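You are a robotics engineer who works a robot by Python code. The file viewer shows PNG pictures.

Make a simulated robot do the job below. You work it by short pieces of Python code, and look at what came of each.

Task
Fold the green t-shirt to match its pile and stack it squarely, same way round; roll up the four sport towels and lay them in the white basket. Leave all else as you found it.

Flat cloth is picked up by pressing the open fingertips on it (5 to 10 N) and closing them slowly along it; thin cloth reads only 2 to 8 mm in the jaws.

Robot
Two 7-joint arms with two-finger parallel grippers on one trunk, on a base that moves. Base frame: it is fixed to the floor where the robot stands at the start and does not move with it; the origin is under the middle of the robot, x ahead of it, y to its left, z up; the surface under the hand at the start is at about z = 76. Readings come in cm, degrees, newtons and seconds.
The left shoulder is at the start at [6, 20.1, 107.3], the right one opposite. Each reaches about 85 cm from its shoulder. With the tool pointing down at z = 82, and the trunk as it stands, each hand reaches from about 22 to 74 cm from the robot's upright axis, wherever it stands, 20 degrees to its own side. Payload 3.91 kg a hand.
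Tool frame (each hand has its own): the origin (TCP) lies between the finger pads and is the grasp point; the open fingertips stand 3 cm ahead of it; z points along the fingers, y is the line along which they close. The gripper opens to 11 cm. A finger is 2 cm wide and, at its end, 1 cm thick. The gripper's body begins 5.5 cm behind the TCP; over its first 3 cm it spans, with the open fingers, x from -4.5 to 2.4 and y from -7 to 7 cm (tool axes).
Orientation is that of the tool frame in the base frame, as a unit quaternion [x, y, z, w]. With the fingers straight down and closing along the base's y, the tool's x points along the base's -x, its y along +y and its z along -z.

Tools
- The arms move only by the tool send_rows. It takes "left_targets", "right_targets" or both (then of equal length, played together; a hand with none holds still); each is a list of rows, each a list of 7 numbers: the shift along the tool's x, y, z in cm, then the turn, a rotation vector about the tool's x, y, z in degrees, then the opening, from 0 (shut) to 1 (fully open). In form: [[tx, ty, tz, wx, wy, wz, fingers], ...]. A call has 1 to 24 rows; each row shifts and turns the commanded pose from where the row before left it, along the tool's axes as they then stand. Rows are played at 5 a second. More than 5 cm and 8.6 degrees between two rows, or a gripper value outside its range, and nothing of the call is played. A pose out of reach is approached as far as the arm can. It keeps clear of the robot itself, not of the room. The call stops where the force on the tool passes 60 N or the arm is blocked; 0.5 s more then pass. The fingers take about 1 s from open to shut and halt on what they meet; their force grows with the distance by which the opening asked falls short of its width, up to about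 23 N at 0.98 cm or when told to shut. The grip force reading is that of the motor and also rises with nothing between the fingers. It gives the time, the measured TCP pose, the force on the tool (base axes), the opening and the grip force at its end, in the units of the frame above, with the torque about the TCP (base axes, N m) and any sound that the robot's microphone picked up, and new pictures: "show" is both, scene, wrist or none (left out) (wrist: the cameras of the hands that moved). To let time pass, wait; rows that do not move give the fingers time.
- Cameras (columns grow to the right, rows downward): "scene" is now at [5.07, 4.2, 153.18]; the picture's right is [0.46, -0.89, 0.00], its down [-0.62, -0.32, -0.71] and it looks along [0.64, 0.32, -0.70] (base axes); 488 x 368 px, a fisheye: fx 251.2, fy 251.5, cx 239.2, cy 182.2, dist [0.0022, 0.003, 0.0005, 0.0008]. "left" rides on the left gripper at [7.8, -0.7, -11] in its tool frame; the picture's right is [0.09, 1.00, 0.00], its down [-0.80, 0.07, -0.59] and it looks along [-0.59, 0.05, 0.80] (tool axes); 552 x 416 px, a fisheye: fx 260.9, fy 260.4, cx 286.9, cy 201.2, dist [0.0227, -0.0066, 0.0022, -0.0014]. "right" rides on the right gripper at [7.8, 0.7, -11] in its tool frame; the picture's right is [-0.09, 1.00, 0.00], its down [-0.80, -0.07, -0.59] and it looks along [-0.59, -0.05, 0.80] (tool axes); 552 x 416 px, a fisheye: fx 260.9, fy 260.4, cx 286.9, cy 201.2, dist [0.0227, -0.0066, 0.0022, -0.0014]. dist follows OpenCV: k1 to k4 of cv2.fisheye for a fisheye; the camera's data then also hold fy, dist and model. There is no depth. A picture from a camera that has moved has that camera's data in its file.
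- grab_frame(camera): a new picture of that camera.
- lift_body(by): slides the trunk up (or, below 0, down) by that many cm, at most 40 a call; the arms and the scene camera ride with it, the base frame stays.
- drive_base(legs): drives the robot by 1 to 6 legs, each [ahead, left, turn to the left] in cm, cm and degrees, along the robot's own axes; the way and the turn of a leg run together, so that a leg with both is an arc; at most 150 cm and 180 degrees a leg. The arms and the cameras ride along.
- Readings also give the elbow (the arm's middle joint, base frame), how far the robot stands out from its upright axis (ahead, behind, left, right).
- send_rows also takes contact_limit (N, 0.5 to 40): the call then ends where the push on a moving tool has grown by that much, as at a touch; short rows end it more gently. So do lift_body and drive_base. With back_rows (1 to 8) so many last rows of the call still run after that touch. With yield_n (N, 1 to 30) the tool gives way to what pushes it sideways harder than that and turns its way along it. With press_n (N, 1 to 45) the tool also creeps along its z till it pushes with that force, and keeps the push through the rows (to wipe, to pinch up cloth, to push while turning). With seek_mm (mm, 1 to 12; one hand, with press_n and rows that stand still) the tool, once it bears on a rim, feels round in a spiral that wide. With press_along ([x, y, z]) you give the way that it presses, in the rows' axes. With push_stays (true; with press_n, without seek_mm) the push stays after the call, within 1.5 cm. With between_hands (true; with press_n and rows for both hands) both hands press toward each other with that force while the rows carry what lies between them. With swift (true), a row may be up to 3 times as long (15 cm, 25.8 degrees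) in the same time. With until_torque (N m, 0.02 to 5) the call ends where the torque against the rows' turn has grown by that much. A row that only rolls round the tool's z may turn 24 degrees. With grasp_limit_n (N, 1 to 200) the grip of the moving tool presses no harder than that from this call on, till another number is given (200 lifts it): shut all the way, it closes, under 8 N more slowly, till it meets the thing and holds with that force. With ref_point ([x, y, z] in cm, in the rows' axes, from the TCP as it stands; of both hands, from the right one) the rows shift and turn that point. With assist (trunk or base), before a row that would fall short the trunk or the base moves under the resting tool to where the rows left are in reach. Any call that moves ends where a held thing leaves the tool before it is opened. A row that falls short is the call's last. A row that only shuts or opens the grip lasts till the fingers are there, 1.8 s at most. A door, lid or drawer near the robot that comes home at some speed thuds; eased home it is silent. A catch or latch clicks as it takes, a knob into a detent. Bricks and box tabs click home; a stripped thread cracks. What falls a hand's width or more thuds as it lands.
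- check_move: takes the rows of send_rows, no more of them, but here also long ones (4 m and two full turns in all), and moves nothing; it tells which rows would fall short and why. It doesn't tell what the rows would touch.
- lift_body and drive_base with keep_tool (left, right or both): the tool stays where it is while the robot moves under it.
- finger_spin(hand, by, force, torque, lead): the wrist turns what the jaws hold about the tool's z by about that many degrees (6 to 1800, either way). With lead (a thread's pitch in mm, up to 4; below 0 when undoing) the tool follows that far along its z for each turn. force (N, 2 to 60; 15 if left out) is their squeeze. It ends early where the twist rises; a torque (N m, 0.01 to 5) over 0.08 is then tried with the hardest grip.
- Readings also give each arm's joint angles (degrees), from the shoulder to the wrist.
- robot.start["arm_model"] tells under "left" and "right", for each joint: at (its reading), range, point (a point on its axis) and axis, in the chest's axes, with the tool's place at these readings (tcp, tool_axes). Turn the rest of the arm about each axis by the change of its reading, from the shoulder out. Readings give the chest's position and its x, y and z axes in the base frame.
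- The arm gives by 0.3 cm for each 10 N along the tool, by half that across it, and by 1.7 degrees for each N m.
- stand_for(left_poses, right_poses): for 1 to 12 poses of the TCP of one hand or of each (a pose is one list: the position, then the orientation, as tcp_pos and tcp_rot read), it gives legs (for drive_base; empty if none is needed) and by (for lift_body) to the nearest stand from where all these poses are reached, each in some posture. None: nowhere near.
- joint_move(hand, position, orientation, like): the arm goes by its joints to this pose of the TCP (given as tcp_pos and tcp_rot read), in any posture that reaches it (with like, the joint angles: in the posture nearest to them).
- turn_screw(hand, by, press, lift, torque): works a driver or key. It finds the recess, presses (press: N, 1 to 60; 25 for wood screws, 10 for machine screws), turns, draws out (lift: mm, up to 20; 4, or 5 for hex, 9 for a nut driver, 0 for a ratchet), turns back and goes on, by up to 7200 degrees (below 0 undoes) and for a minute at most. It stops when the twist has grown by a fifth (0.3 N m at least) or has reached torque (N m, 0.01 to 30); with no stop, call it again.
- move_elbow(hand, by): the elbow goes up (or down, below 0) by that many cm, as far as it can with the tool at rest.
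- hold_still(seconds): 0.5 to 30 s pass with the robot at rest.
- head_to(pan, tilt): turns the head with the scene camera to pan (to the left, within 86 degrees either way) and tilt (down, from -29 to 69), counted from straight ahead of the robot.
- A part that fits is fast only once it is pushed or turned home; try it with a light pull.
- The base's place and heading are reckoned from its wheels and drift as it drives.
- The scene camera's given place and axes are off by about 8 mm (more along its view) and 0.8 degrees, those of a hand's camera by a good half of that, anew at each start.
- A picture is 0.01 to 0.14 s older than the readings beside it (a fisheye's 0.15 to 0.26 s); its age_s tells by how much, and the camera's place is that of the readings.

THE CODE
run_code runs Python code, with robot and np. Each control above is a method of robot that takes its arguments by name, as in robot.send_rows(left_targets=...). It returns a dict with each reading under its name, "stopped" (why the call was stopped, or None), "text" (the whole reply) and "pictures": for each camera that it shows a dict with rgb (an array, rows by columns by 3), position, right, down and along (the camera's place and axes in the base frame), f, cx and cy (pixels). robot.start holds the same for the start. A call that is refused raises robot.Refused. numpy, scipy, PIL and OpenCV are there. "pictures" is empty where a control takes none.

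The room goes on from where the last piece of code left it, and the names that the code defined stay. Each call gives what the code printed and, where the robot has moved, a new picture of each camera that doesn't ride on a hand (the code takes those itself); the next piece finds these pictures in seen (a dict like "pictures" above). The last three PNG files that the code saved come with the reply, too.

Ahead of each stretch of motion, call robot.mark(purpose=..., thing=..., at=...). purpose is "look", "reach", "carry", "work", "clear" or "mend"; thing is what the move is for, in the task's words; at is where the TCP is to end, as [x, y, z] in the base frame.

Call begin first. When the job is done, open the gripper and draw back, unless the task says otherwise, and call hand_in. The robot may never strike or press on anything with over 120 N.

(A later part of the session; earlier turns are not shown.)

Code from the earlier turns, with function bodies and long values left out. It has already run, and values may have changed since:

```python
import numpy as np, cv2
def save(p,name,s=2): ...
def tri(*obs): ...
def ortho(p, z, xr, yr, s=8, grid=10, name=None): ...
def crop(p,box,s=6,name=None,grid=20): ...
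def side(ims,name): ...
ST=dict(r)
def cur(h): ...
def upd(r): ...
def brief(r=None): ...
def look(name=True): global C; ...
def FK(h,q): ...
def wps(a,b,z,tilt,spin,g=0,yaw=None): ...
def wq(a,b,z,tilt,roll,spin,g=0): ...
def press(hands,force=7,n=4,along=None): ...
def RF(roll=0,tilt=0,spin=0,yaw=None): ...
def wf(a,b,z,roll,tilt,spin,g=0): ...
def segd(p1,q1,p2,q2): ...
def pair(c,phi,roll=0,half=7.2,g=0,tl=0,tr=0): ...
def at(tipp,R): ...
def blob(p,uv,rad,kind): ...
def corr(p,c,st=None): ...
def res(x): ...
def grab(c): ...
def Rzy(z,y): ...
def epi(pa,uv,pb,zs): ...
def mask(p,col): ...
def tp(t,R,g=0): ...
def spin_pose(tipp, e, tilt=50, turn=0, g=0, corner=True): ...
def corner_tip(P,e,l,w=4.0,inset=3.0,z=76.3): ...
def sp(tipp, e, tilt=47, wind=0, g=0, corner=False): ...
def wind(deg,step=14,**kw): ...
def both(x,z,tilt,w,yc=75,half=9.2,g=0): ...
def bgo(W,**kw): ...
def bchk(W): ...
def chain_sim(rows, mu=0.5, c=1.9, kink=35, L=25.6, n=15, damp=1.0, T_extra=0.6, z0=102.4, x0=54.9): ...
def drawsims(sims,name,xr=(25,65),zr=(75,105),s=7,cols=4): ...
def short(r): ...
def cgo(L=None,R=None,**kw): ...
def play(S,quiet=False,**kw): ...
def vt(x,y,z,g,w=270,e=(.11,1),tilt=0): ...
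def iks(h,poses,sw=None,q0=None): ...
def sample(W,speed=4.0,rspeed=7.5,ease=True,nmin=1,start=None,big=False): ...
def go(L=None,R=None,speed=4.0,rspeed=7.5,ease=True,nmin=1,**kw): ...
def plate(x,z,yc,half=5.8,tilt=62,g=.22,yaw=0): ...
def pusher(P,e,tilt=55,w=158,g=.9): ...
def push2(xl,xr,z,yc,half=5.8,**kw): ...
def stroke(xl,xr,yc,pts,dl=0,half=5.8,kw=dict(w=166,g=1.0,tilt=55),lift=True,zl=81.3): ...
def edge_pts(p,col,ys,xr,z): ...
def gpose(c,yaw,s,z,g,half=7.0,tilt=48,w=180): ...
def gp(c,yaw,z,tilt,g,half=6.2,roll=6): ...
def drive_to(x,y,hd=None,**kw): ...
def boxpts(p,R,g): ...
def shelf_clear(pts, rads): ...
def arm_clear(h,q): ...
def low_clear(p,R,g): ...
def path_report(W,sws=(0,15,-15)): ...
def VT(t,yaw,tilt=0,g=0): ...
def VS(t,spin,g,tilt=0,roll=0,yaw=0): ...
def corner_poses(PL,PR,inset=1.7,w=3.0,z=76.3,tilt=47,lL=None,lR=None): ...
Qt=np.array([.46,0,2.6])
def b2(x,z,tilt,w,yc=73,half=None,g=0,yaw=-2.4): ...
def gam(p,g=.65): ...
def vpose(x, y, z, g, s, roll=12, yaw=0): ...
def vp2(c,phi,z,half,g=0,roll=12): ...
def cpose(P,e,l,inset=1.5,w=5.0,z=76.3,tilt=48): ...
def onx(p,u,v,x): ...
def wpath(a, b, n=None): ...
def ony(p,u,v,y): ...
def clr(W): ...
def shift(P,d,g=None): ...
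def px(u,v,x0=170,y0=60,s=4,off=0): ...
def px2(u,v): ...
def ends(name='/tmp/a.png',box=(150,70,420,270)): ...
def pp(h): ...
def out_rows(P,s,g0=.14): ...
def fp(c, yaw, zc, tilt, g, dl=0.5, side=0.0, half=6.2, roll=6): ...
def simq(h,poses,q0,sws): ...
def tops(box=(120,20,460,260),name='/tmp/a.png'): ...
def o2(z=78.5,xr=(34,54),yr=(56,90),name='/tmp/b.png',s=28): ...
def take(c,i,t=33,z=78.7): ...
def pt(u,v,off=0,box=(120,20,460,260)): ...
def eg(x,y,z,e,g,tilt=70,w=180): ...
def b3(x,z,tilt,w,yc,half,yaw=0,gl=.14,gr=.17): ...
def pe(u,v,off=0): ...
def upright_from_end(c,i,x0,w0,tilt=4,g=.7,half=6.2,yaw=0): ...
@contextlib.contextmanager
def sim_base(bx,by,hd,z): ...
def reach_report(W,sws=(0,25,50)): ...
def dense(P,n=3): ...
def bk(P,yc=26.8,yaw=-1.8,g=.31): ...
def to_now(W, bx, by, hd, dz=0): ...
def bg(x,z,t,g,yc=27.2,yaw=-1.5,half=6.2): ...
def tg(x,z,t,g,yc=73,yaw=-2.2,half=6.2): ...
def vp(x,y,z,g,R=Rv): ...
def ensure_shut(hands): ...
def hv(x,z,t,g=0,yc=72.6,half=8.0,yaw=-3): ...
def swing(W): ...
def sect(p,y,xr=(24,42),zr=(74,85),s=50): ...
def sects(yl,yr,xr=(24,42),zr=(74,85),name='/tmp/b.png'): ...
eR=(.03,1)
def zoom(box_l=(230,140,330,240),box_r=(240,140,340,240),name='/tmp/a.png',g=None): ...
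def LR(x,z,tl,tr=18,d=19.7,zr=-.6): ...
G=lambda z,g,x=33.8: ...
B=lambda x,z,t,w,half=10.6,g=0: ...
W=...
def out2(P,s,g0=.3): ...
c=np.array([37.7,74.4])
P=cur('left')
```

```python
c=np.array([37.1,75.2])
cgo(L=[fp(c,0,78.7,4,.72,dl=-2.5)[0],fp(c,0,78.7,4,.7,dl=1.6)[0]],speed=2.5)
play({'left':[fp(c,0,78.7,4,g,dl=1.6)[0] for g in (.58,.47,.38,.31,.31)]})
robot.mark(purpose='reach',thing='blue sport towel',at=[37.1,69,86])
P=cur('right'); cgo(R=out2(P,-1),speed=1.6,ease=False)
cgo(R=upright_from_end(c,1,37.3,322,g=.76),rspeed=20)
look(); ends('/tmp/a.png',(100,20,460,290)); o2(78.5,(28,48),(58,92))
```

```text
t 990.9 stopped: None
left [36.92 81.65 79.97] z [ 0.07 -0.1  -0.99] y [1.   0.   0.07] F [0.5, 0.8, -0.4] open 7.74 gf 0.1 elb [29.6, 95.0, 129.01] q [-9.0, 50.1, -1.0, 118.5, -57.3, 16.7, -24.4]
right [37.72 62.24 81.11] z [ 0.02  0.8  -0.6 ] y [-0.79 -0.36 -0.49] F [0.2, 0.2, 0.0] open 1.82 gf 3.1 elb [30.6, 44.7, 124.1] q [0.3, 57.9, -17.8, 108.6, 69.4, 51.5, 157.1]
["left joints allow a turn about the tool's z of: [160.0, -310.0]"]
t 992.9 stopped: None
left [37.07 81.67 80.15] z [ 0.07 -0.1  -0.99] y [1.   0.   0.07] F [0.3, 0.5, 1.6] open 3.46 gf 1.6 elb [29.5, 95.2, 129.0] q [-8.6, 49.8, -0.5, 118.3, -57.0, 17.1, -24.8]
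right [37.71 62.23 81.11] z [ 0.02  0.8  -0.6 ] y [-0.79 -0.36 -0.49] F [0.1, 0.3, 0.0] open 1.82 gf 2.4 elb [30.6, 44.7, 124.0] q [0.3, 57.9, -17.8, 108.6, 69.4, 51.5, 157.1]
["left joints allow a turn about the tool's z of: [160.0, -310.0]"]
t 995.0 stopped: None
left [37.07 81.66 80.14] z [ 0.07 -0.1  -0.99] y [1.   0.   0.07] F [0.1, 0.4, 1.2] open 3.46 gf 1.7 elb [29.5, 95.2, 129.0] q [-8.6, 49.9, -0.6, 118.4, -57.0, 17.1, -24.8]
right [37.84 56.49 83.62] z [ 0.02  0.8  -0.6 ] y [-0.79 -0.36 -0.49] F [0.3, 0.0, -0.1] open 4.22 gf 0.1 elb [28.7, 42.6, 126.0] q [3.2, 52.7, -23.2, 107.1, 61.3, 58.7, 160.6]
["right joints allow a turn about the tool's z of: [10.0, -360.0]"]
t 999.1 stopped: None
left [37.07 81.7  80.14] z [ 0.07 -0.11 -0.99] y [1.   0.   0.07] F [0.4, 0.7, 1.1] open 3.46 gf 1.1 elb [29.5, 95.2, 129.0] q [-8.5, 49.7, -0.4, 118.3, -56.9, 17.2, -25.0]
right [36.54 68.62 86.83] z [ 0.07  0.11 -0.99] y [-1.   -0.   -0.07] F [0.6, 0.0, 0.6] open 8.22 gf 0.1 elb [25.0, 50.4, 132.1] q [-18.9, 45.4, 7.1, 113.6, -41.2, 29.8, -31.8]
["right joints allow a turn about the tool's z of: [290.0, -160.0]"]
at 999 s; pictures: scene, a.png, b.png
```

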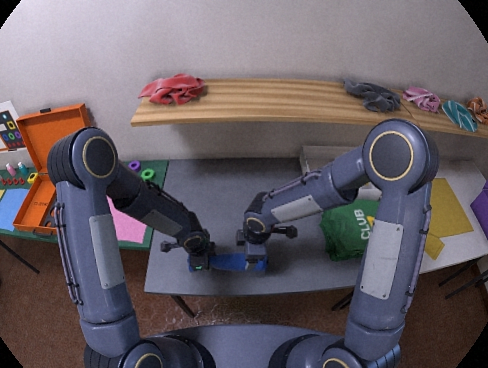

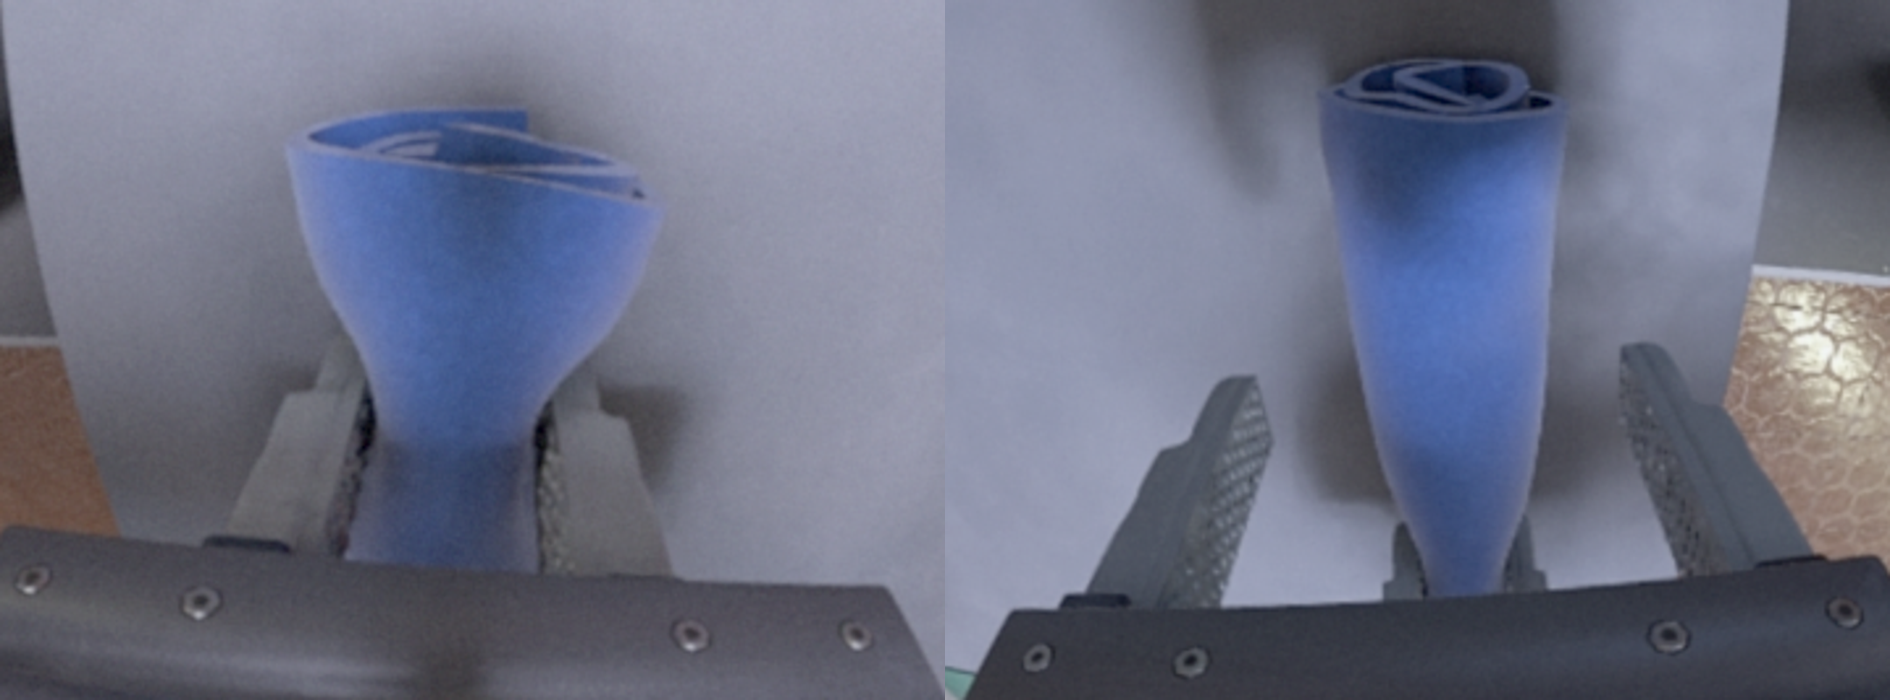

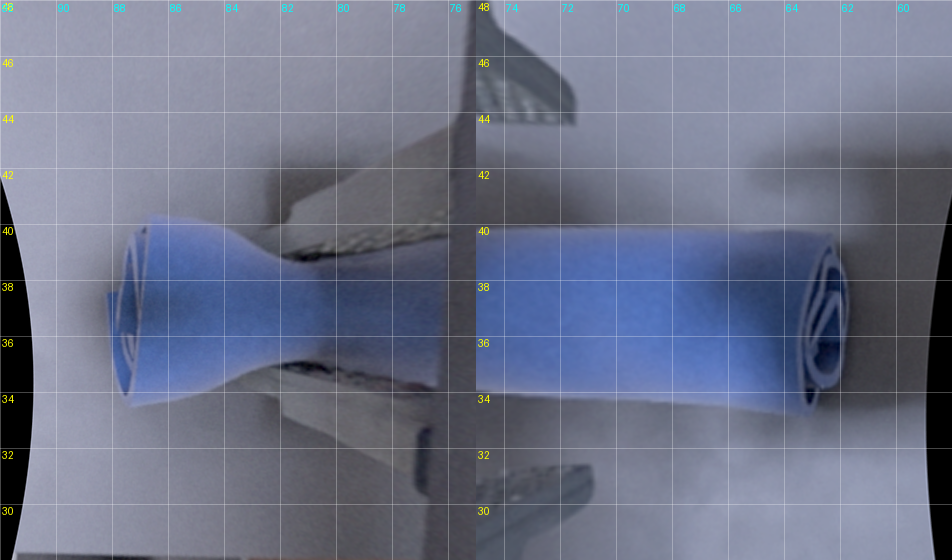

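```python
c2=np.array([36.8,75.2])
cgo(R=[fp(c2,0,78.7,4,.72,dl=-2.5)[1],fp(c2,0,78.7,4,.7,dl=1.6)[1]],speed=2.5)
play({'right':[fp(c2,0,78.7,4,g,dl=1.6)[1] for g in (.58,.47,.38,.31,.31)]})
```

```text
t 1000.4 stopped: None
left [37.06 81.71 80.14] z [ 0.07 -0.1  -0.99] y [1.   0.   0.07] F [0.3, 0.6, 1.1] open 3.46 gf 1.1 elb [29.5, 95.2, 129.0] q [-8.6, 49.7, -0.5, 118.4, -57.0, 17.2, -24.9]
right [36.67 68.74 80.1 ] z [ 0.07  0.11 -0.99] y [-1.   -0.   -0.07] F [0.7, 0.3, 0.6] open 7.71 gf 0.0 elb [28.5, 54.2, 128.4] q [-21.3, 56.0, -0.2, 111.8, -46.5, 19.5, -27.0]
["right joints allow a turn about the tool's z of: [300.0, -160.0]"]
t 1007.0 stopped: None
left [37.07 81.71 80.13] z [ 0.07 -0.11 -0.99] y [1.   0.   0.07] F [0.3, 0.5, 1.4] open 3.46 gf 1.0 elb [29.5, 95.2, 129.0] q [-8.6, 49.8, -0.5, 118.4, -57.0, 17.2, -24.9]
right [36.7  68.69 80.13] z [ 0.07  0.11 -0.99] y [-1.   -0.   -0.07] F [0.9, 0.5, 1.3] open 3.36 gf 1.9 elb [28.4, 54.2, 128.5] q [-21.5, 55.9, -0.4, 112.0, -46.7, 19.2, -26.8]
["right joints allow a turn about the tool's z of: [300.0, -160.0]"]
at 1007 s; pictures: scene
```

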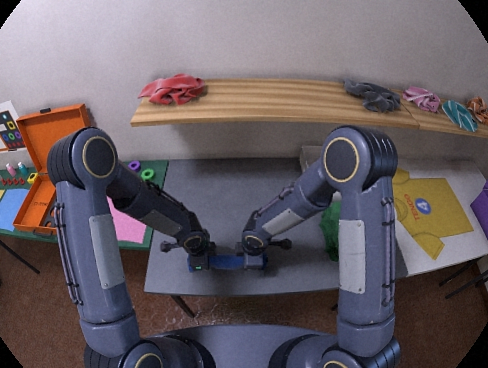

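```python
for stand in ((1.5,41,-8),(4.5,41,-8),(5.5,40,-8)):
  for zc in (95.2,99):
    with sim_base(*stand,zc):
        for P in ([(75,86,38),(80.5,83,38),(80.3,80.5,33),(79.5,78.0,25)],[(75,86,38),(80.5,83,36),(80.3,80.5,28),(79.5,77.7,18)]):
            W=bk(dense(P),27.2,-1.5); print(stand,zc,P[-1]); reach_report(W,(0,25))
print([low_clear(*w[i]) for w in bk([(75,86,38),(80.5,83,38),(80.3,80.5,33),(79.5,78.0,25),(79.5,77.7,18)],27.2,-1.5) for i in (0,1)])
print(ST['robot x, y, heading'],[k for k in ST])
```

```text
(1.5, 41, -8) 95.2 (79.5, 78.0, 25)
   left [(0, np.float64(1.8), np.float64(0.0), 16), (25, np.float64(1.8), np.float64(0.0), 16)]
   right [(0, np.float64(1.8), np.float64(0.0), 6), (25, np.float64(1.9), np.float64(0.0), 6)]
(1.5, 41, -8) 95.2 (79.5, 77.7, 18)
   left [(0, np.float64(1.8), np.float64(1.6), 0), (25, np.float64(1.8), np.float64(1.6), 0)]
   right [(0, np.float64(1.8), np.float64(2.1), 0), (25, np.float64(1.9), np.float64(2.1), 0)]
(1.5, 41, -8) 99 (79.5, 78.0, 25)
   left [(0, np.float64(1.4), np.float64(0.0), 18), (25, np.float64(1.4), np.float64(0.0), 18)]
   right [(0, np.float64(1.4), np.float64(0.0), 9), (25, np.float64(1.6), np.float64(0.0), 9)]
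(1.5, 41, -8) 99 (79.5, 77.7, 18)
   left [(0, np.float64(1.4), np.float64(1.4), 0), (25, np.float64(1.4), np.float64(1.4), 0)]
   right [(0, np.float64(1.4), np.float64(2.0), 0), (25, np.float64(1.6), np.float64(2.0), 0)]
(4.5, 41, -8) 95.2 (79.5, 78.0, 25)
   left [(0, np.float64(1.4), np.float64(0.0), 37), (25, np.float64(1.4), np.float64(0.0), 37)]
   right [(0, np.float64(1.4), np.float64(0.0), 36), (25, np.float64(1.6), np.float64(0.0), 36)]
(4.5, 41, -8) 95.2 (79.5, 77.7, 18)
   left [(0, np.float64(1.3), np.float64(0.0), 19), (25, np.float64(1.3), np.float64(0.0), 19)]
   right [(0, np.float64(1.4), np.float64(0.0), 13), (25, np.float64(1.6), np.float64(0.0), 13)]
(4.5, 41, -8) 99 (79.5, 78.0, 25)
   left [(0, np.float64(0.9), np.float64(0.0), 38), (25, np.float64(0.9), np.float64(0.0), 38)]
   right [(0, np.float64(1.0), np.float64(0.0), 36), (25, np.float64(1.2), np.float64(0.0), 36)]
(4.5, 41, -8) 99 (79.5, 77.7, 18)
   left [(0, np.float64(0.7), np.float64(0.0), 21), (25, np.float64(0.7), np.float64(0.0), 21)]
   right [(0, np.float64(0.8), np.float64(0.0), 15), (25, np.float64(1.1), np.float64(0.0), 15)]
(5.5, 40, -8) 95.2 (79.5, 78.0, 25)
   left [(0, np.float64(1.3), np.float64(0.0), 44), (25, np.float64(1.2), np.float64(0.0), 44)]
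   right [(0, np.float64(1.3), np.float64(0.0), 41), (25, np.float64(1.5), np.float64(0.0), 41)]
(5.5, 40, -8) 95.2 (79.5, 77.7, 18)
   left [(0, np.float64(1.1), np.float64(0.0), 30), (25, np.float64(1.1), np.float64(0.0), 30)]
   right [(0, np.float64(1.2), np.float64(0.0), 24), (25, np.float64(1.4), np.float64(0.0), 24)]
(5.5, 40, -8) 99 (79.5, 78.0, 25)
   left [(0, np.float64(0.7), np.float64(0.0), 45), (25, np.float64(0.6), np.float64(0.0), 45)]
   right [(0, np.float64(0.8), np.float64(0.0), 42), (25, np.float64(1.1), np.float64(0.0), 42)]
(5.5, 40, -8) 99 (79.5, 77.7, 18)
   left [(0, np.float64(0.3), np.float64(0.0), 31), (25, np.float64(0.4), np.float64(0.0), 31)]
   right [(0, np.float64(0.6), np.float64(0.0), 25), (25, np.float64(0.9), np.float64(0.0), 25)]
[(99, np.float64(12.8), np.float64(75.7)), (99, 99, np.float64(75.2)), (99, np.float64(9.8), np.float64(81.2)), (99, 99, np.float64(80.7)), (99, np.float64(8.2), np.float64(82.0)), (99, 99, np.float64(81.5)), (99, np.float64(7.1), np.float64(82.6)), (99, 99, np.float64(82.1)), (99, np.float64(4.1), np.float64(83.9)), (99, np.float64(4.1), np.float64(83.4))]
[-2.95, 72.44, -2.2] ['stopped', 'text', 'time', 'left_tcp_pos', 'left_tcp_rot', 'left_wrist_force', 'left_wrist_torque', 'left_opening', 'left_grasp_force', 'left_joint angles', 'left_elbow', 'right_tcp_pos', 'right_tcp_rot', 'right_wrist_force', 'right_wrist_torque', 'right_opening', 'right_grasp_force', 'right_joint angles', 'right_elbow', 'trunk travel left (down, up)', 'robot x, y, heading', 'stands out', 'chest position', 'chest axes', 'head pan, tilt', 'pictures', "left joints allow a turn about the tool's z of", "right joints allow a turn about the tool's z of", 'left_mean force', 'right_mean force', 'left hand out of reach, approached as far as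 the arm can', 'right_still pressing with', 'right hand out of reach, approached as far as the arm can', 'stopped in row 9 (right hand)']
at 1007 s; pictures: none, as the robot has not moved
```

```python
robot.mark(purpose='carry',thing='blue sport towel',at=[79,27,80])
T=to_now(bk([(54,92,30)],27.2,-1.5),4.2,41,-8,-12)
print(T[0][0][0],T[0][1][0])
up=[(shift(cur('left'),(.6,0,4)),shift(cur('right'),(.6,0,4))),gp((43,72),1,92,8,.31)]
bgo(up+T)
look(); ends('/tmp/a.png',(100,20,460,290))
```

```text
[ 46.01  70.13 106.58] [ 46.99  57.14 106.58]
t 1009.4 stopped: None
left [ 45.96  70.07 106.62] z [ 0.5  -0.06 -0.86] y [0.86 0.06 0.5 ] F [1.0, 1.2, -0.3] open 3.42 gf 0.3 elb [18.9, 94.5, 137.3] q [-27.4, 30.0, 12.7, 100.5, -54.2, 47.8, -15.8]
right [ 46.94  57.13 106.58] z [ 0.49  0.13 -0.86] y [-0.86 -0.07 -0.5 ] F [0.7, 1.2, 1.0] open 3.33 gf 1.8 elb [11.8, 41.1, 137.7] q [-2.8, 17.2, 15.0, 107.4, -37.6, 35.3, -60.0]
["left joints allow a turn about the tool's z of: [160.0, -280.0]", "right joints allow a turn about the tool's z of: [310.0, -120.0]"]
at 1010 s; pictures: scene, a.png
```

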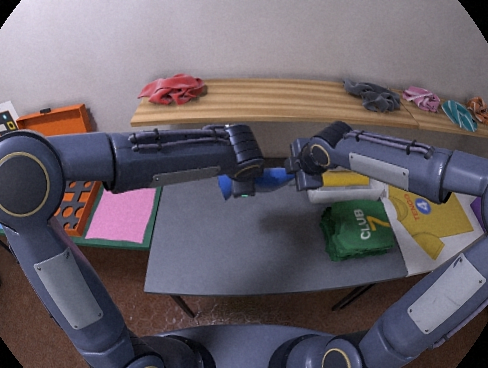

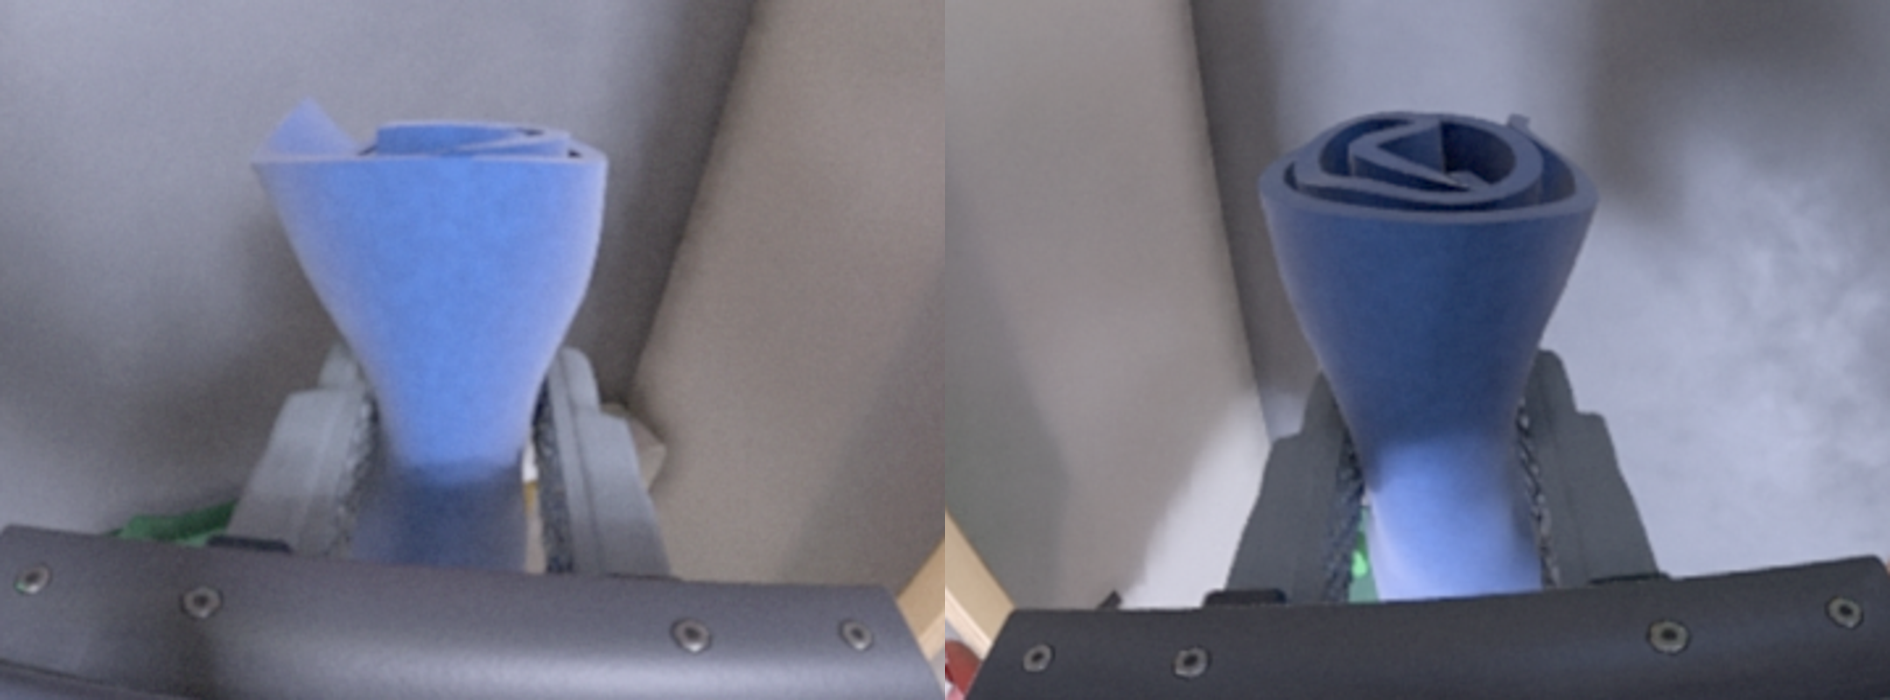

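```python
play({'left':[shift(cur('left'),(0,0,0),.275)],'right':[shift(cur('right'),(0,0,0),.275)]},quiet=True)
drive_to(5.7,41,-8)
r=upd(robot.lift_body(by=-12)); brief(r)
look(); save(gam(C['scene']),'/tmp/s.png',3); ends('/tmp/a.png',(100,20,460,290)); print(ST['robot x, y, heading'],ST['chest position'])
```

```text
base [4.67, 40.3, -7.9] None 1013.5
t 1015.6 stopped: None
left [52.85 32.79 94.64] z [ 0.49 -0.11 -0.86] y [ 0.87 -0.02  0.5 ] F [1.4, 1.0, 0.2] open 3.07 gf 1.0 elb [28.3, 59.8, 125.3] q [-27.4, 30.0, 12.7, 100.2, -54.1, 48.0, -16.1]
right [52.49 19.88 94.61] z [ 0.5   0.08 -0.86] y [-0.87  0.02 -0.5 ] F [0.7, 0.8, 1.3] open 3.14 gf 2.8 elb [16.0, 7.4, 125.6] q [-2.9, 17.2, 14.9, 107.3, -37.5, 35.5, -60.0]
[4.67, 40.3, -7.9] [4.54, 39.94, 95.11]
at 1016 s; pictures: scene, s.png, a.png
```

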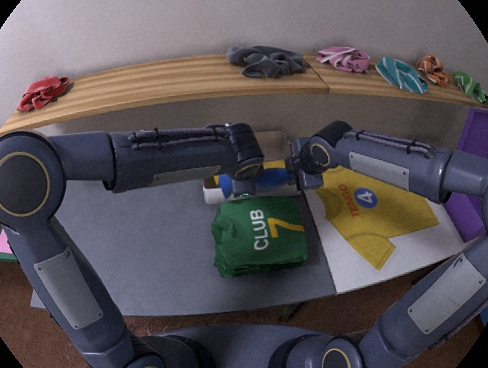

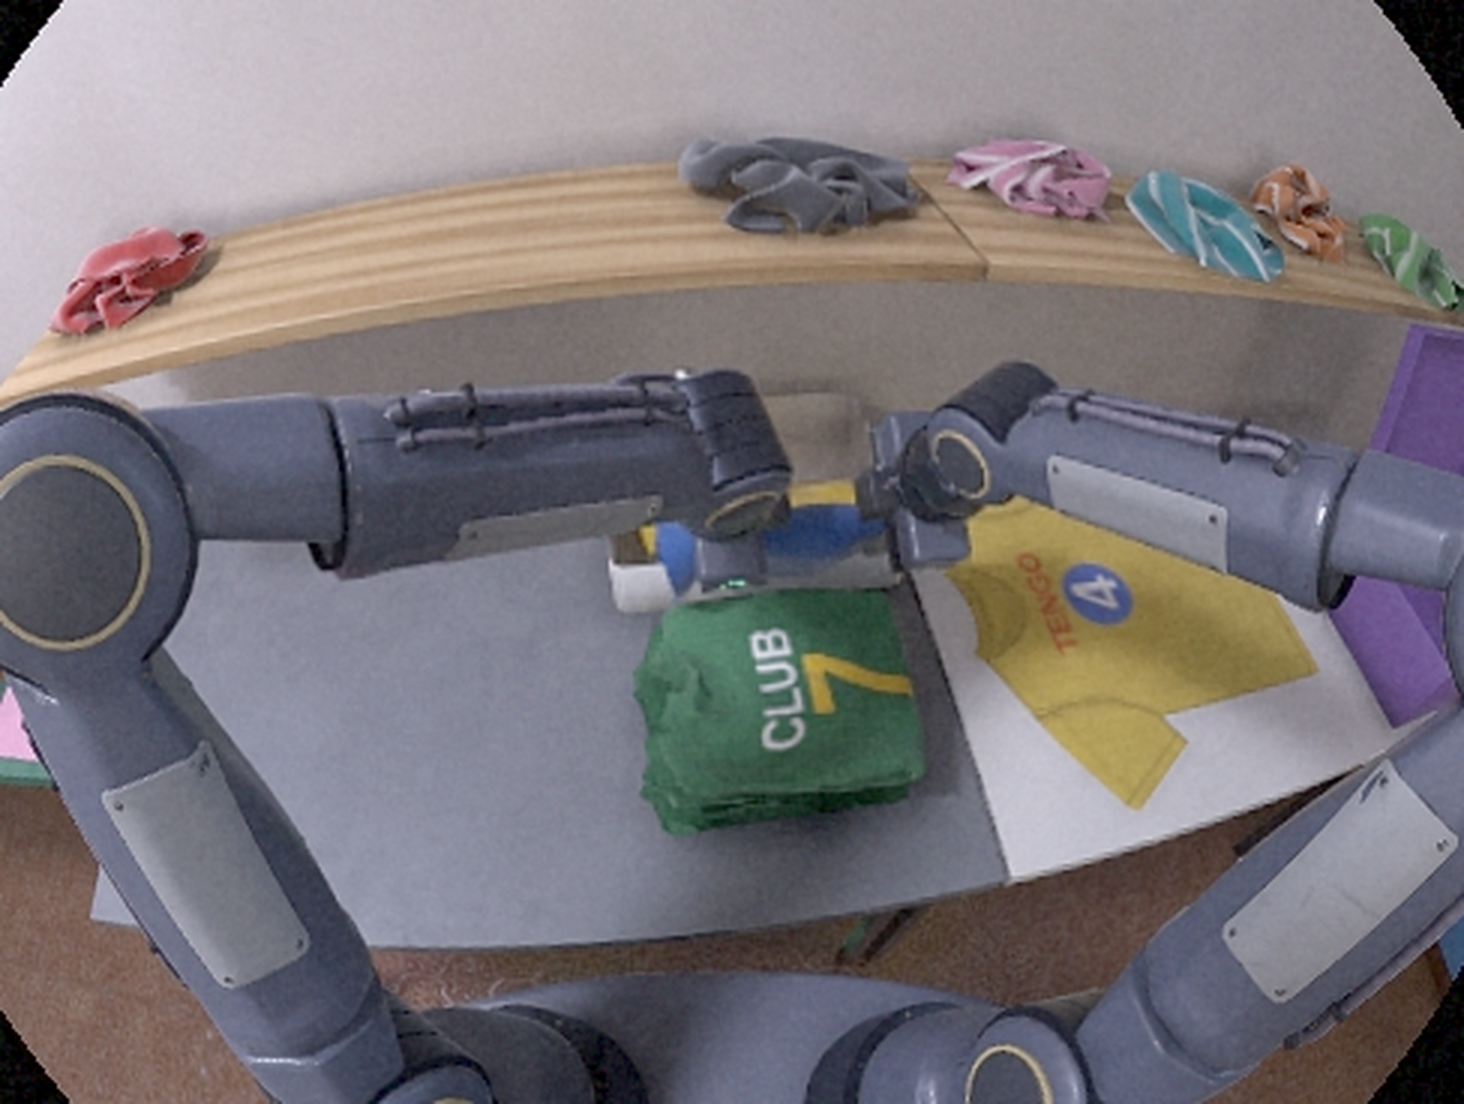

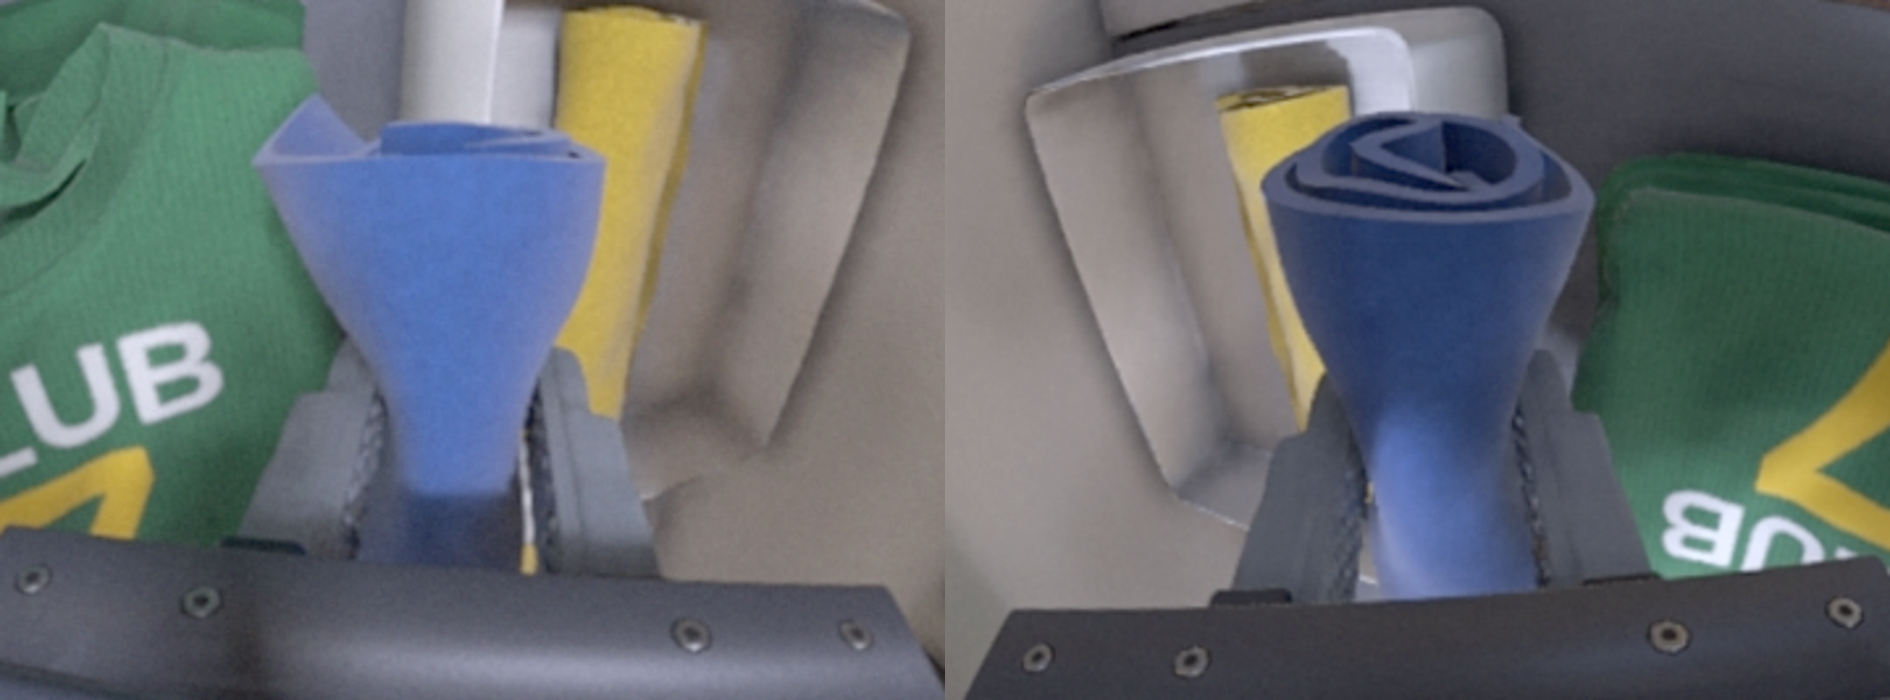

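```python
side([ortho(gam(C['left']),83.5,(54,90),(6,48),22,2),ortho(gam(C['right']),83.5,(54,90),(6,48),22,2)],'/tmp/a.png')
side([ortho(gam(C['left']),78,(54,90),(6,48),22,2),ortho(gam(C['right']),78,(54,90),(6,48),22,2)],'/tmp/b.png')
```

```text
at 1016 s; pictures: a.png, b.png
```

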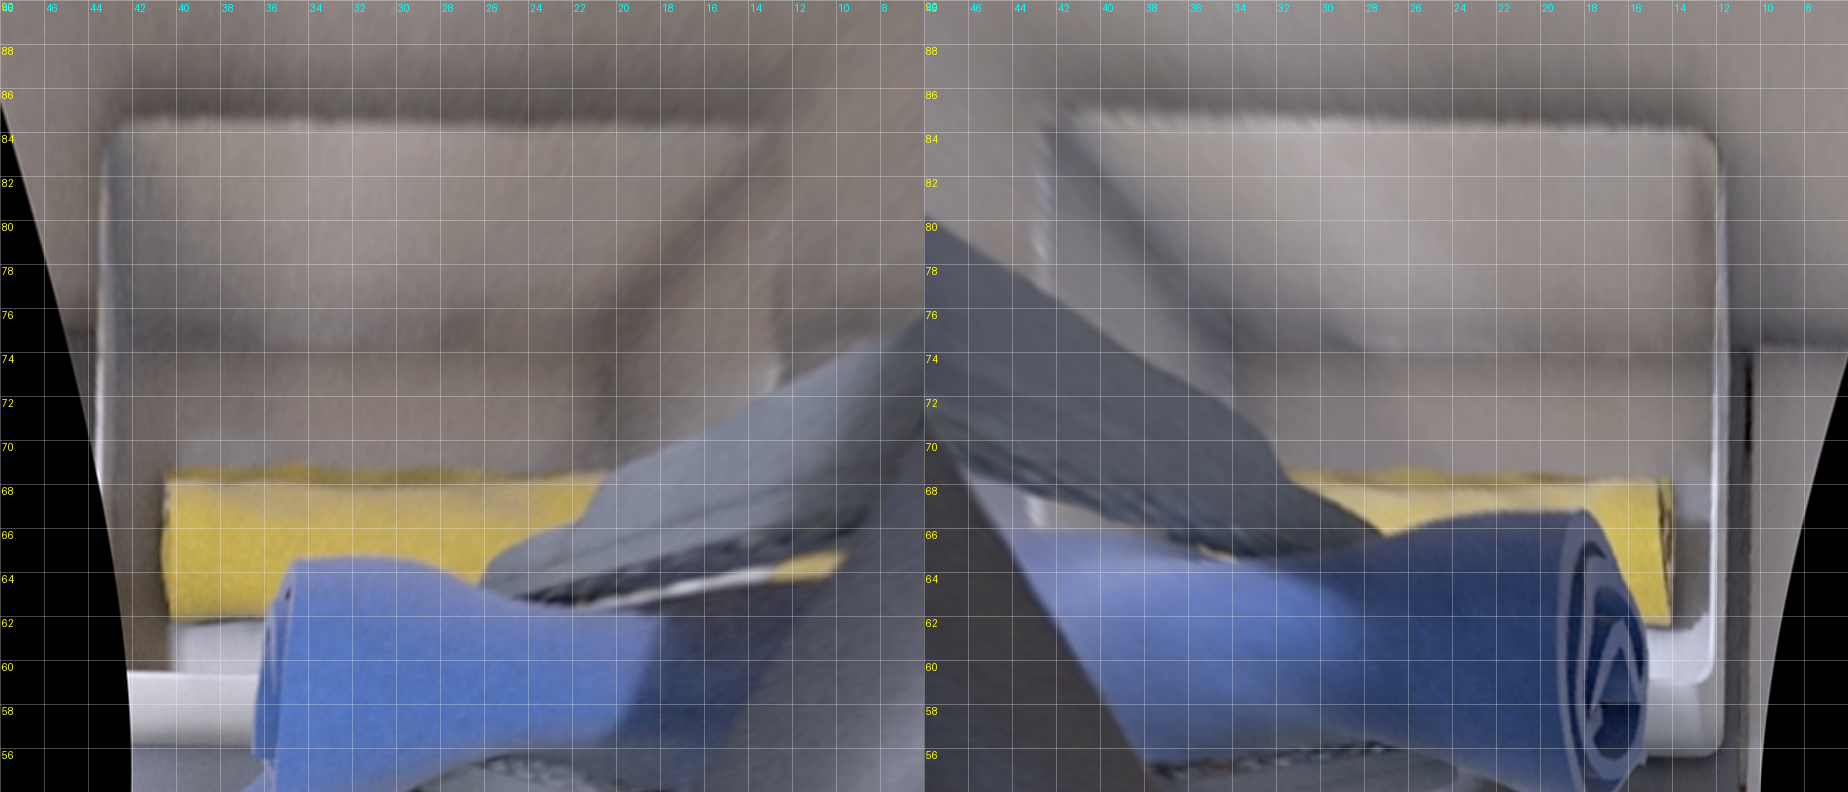

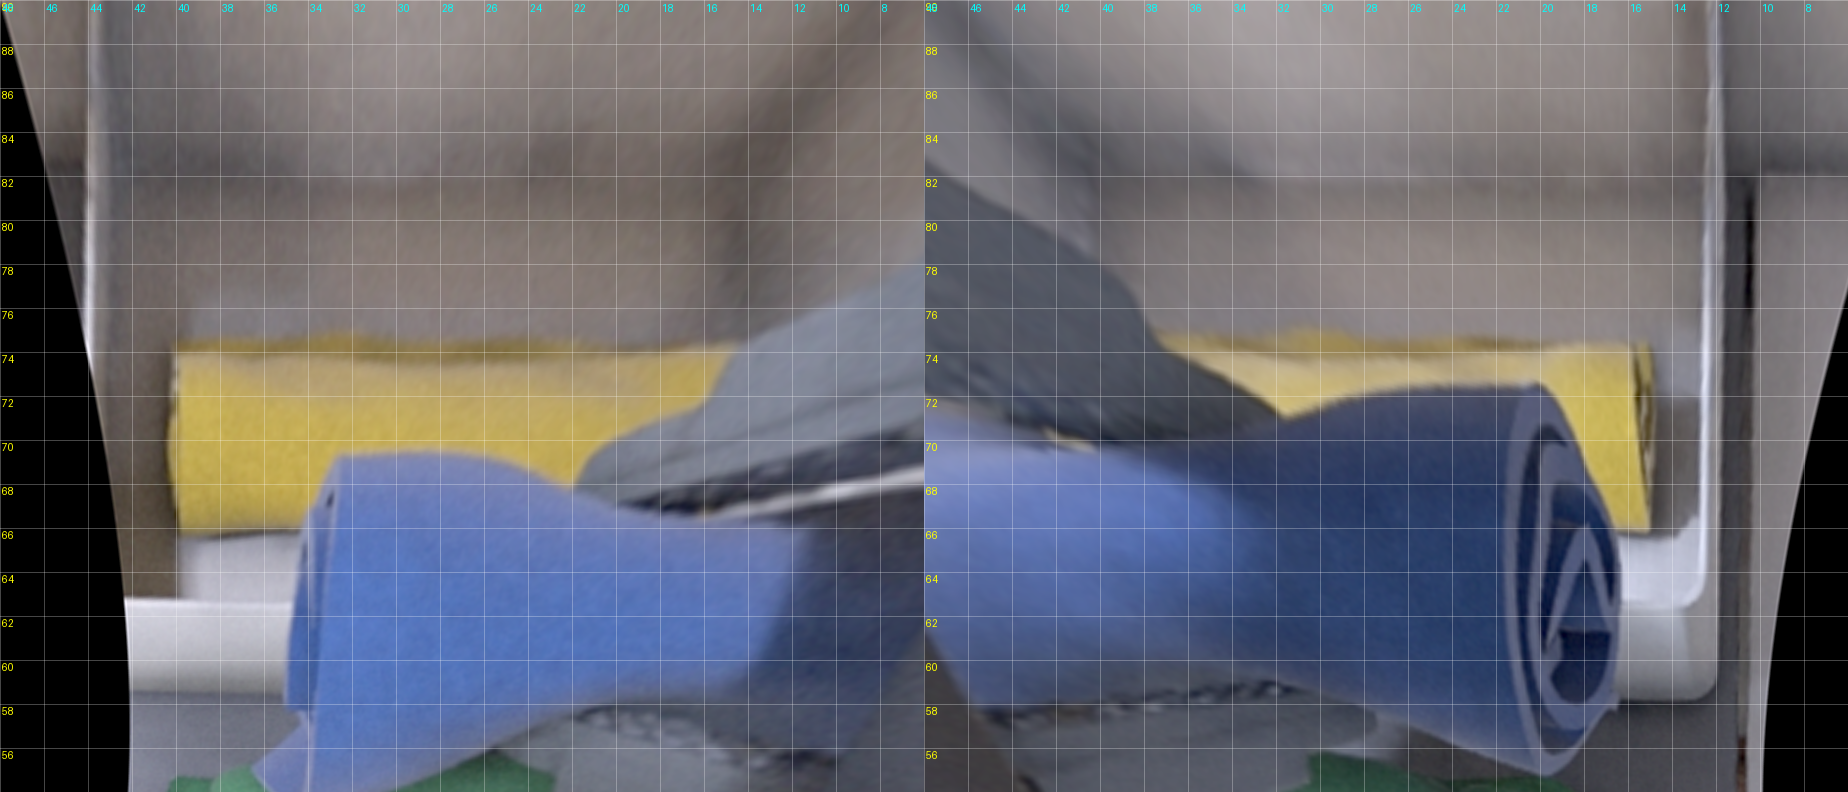

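```python
BK=lambda P,g=.275,yc=27.8,yaw=-.8: bk(P,yc,yaw,g)
P=[(57,90.3,35),(65,88.2,41),(72.5,86,40),(77.5,85,39),(81,83.4,38)]
W=BK(P); reach_report(BK(dense(P)),(0,25,50)); print(bchk(W)['text'])
bgo(W[:3])
for h in ('left','right'): print(h,arm_clear(h,np.array(ST[h+'_joint angles'])))
```

```text
left [(0, np.float64(1.6), np.float64(0.0), 52), (25, np.float64(1.5), np.float64(0.0), 52), (50, np.float64(2.3), np.float64(0.0), 52)]
   right [(0, np.float64(1.6), np.float64(0.0), 49), (25, np.float64(1.9), np.float64(0.0), 49), (50, np.float64(2.7), np.float64(0.0), 49)]
every row is in reach
every row is in reach
t 1017.3 stopped: None
left [70.67 34.36 88.24] z [ 0.64 -0.11 -0.76] y [ 0.76 -0.01  0.64] F [1.3, 1.1, 0.6] open 3.07 gf 1.6 elb [37.3, 55.8, 118.5] q [-18.0, 49.5, 5.2, 78.5, -66.3, 33.7, -20.7]
right [70.42 21.32 88.23] z [ 0.64  0.1  -0.76] y [-0.77  0.01 -0.64] F [0.4, 1.4, 1.2] open 3.04 gf 0.3 elb [30.8, 9.6, 117.7] q [-4.2, 46.2, 11.3, 78.6, -49.4, 25.5, -57.3]
["left joints allow a turn about the tool's z of: [150.0, -280.0]", "right joints allow a turn about the tool's z of: [310.0, -120.0]"]
left 3.313539660021812
right 3.245861504179854
at 1018 s; pictures: scene
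```

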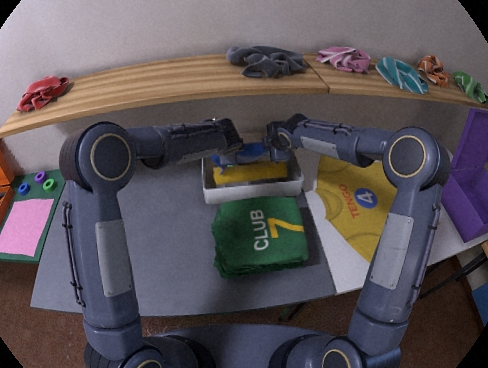

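```python
bgo(W[3:],speed=3)
look(); ends('/tmp/a.png',(100,20,460,290)); crop(gam(C['scene']),(190,120,320,210),10,'/tmp/b.png',0)
for h in ('left','right'): print(h,arm_clear(h,np.array(ST[h+'_joint angles'])))
```

```text
t 1019.0 stopped: None
left [79.25 34.25 85.71] z [ 0.61 -0.11 -0.79] y [ 0.79 -0.01  0.61] F [1.1, 1.1, 0.5] open 3.07 gf 1.5 elb [42.6, 54.6, 111.0] q [-11.0, 64.1, 12.7, 52.4, -57.2, 40.8, -41.3]
right [79.14 21.29 85.83] z [ 0.62  0.1  -0.78] y [-0.79  0.01 -0.62] F [0.6, 1.2, 1.1] open 3.04 gf 0.3 elb [37.0, 11.2, 109.6] q [-2.5, 63.8, 18.5, 49.5, -44.3, 37.7, -71.7]
["left joints allow a turn about the tool's z of: [130.0, -260.0]", "right joints allow a turn about the tool's z of: [280.0, -110.0]"]
left 1.8946230596508542
right 2.7596093101234844
at 1020 s; pictures: scene, a.png, b.png
```

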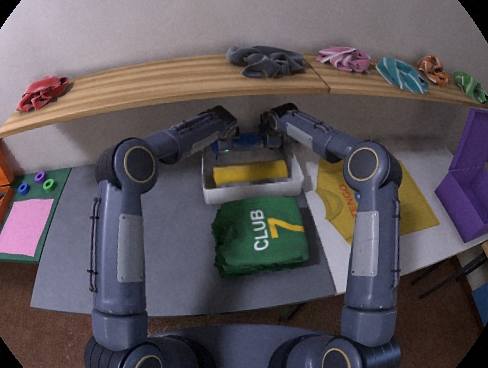

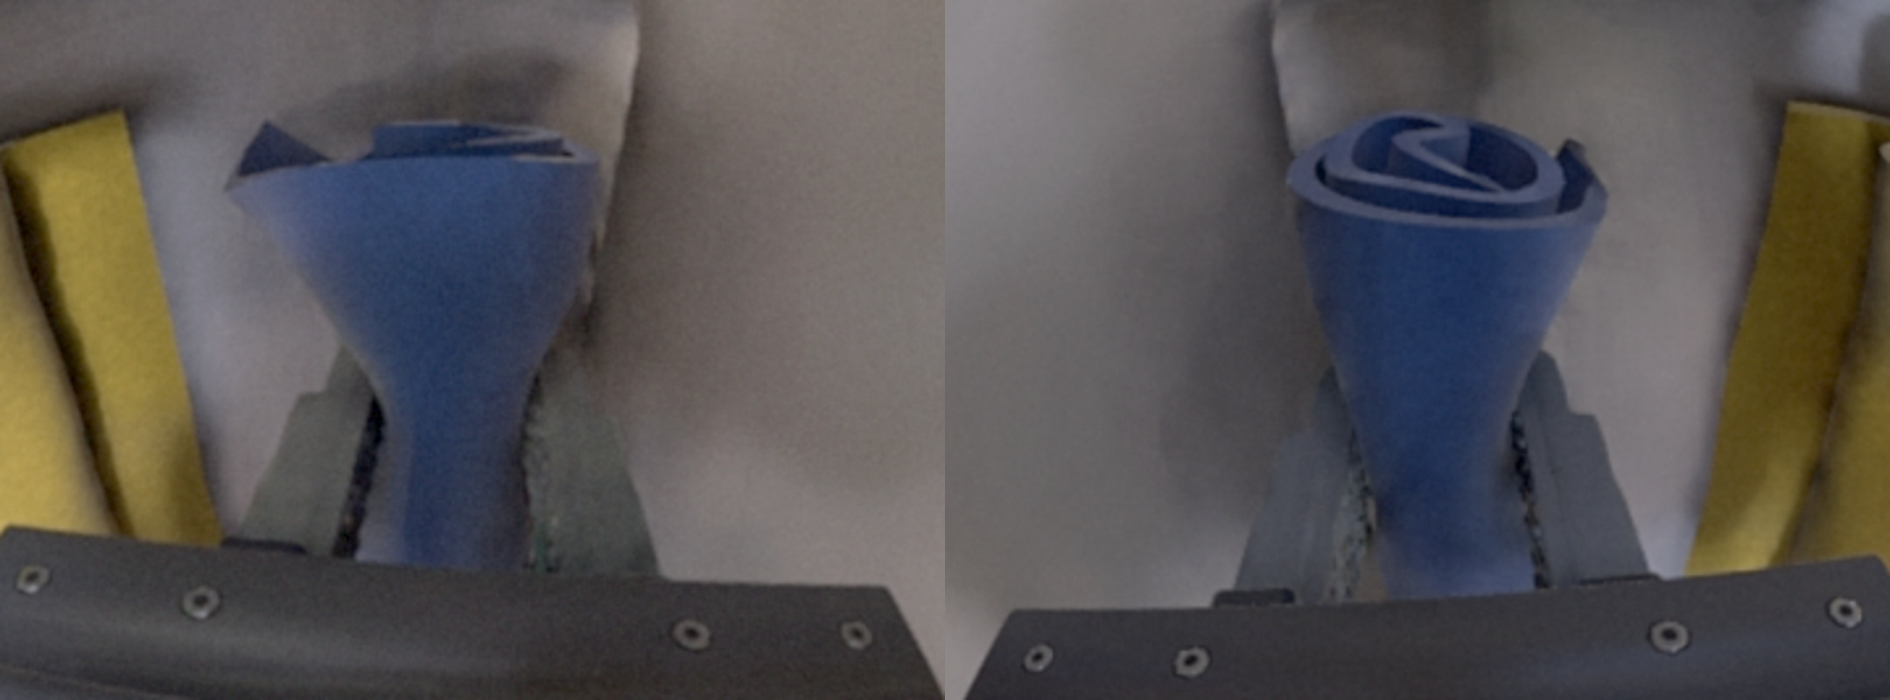

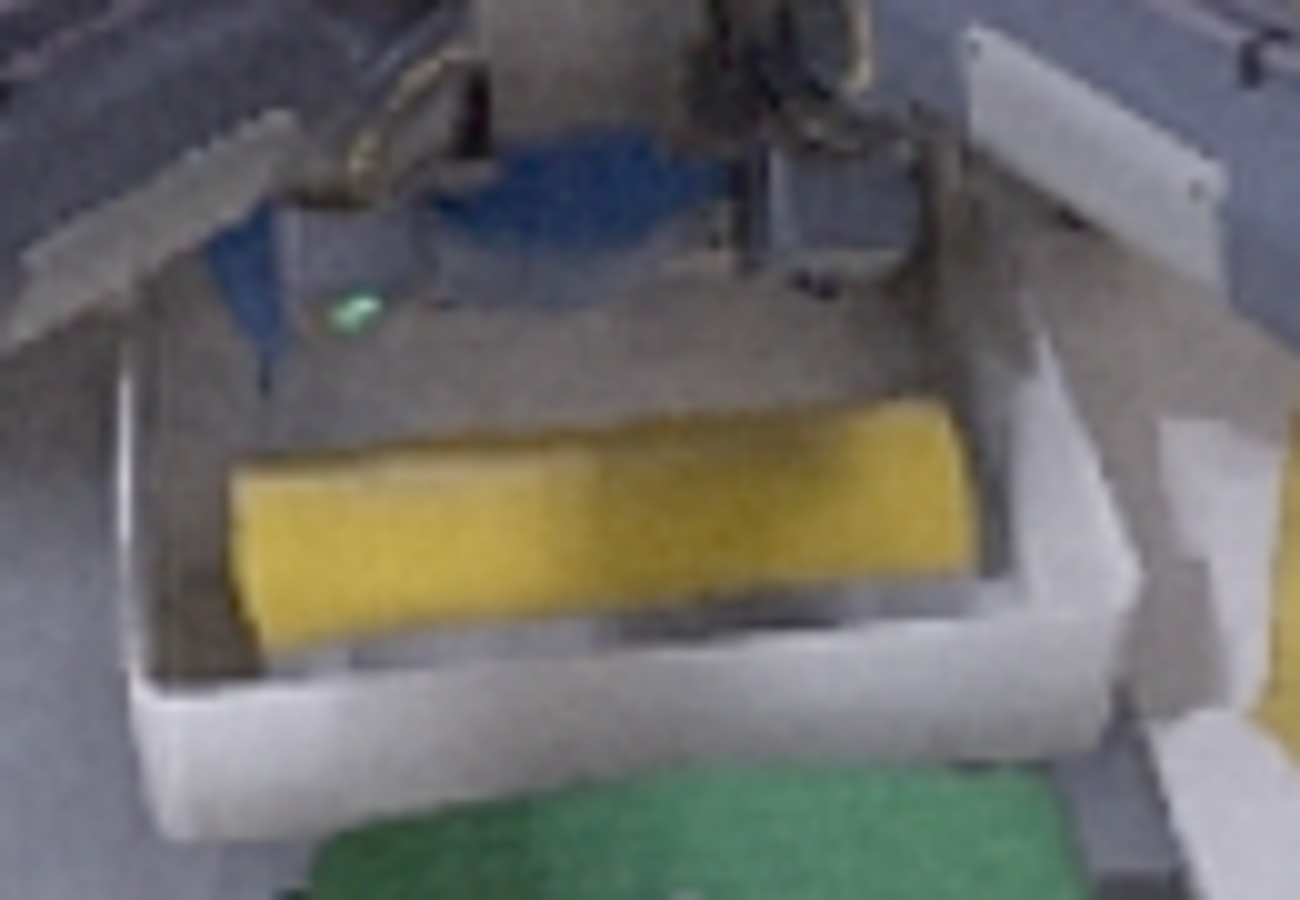

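```python
print(tri((C['left'],202.1,67.1),(C['scene'],216.5,159.5)))
bgo(BK([(81.3,82,38),(80.8,80.6,35),(79.6,79.1,29),(78.7,78.1,23)]),speed=1.6)
look(); ends('/tmp/a.png',(100,20,460,290)); crop(gam(C['scene']),(190,120,320,210),10,'/tmp/b.png',0)
```

```text
(array([79.5 , 38.56, 76.06]), [0.23497735965150743, 0.2349773596515121])
t 1021.5 stopped: None
left [77.6  34.35 80.83] z [ 0.39 -0.12 -0.91] y [ 0.92 -0.01  0.39] F [1.6, 1.0, 0.9] open 3.07 gf 1.2 elb [44.5, 54.4, 106.7] q [-7.9, 71.4, 19.4, 42.1, -48.0, 54.4, -53.2]
right [77.5  21.36 80.81] z [ 0.39  0.1  -0.92] y [-0.92  0.01 -0.39] F [0.8, 0.7, 1.3] open 3.04 gf 0.5 elb [39.2, 12.9, 105.2] q [-3.0, 72.6, 20.9, 35.7, -39.2, 56.4, -78.8]
["left joints allow a turn about the tool's z of: [120.0, -240.0]", "right joints allow a turn about the tool's z of: [270.0, -100.0]"]
at 1022 s; pictures: scene, a.png, b.png
```

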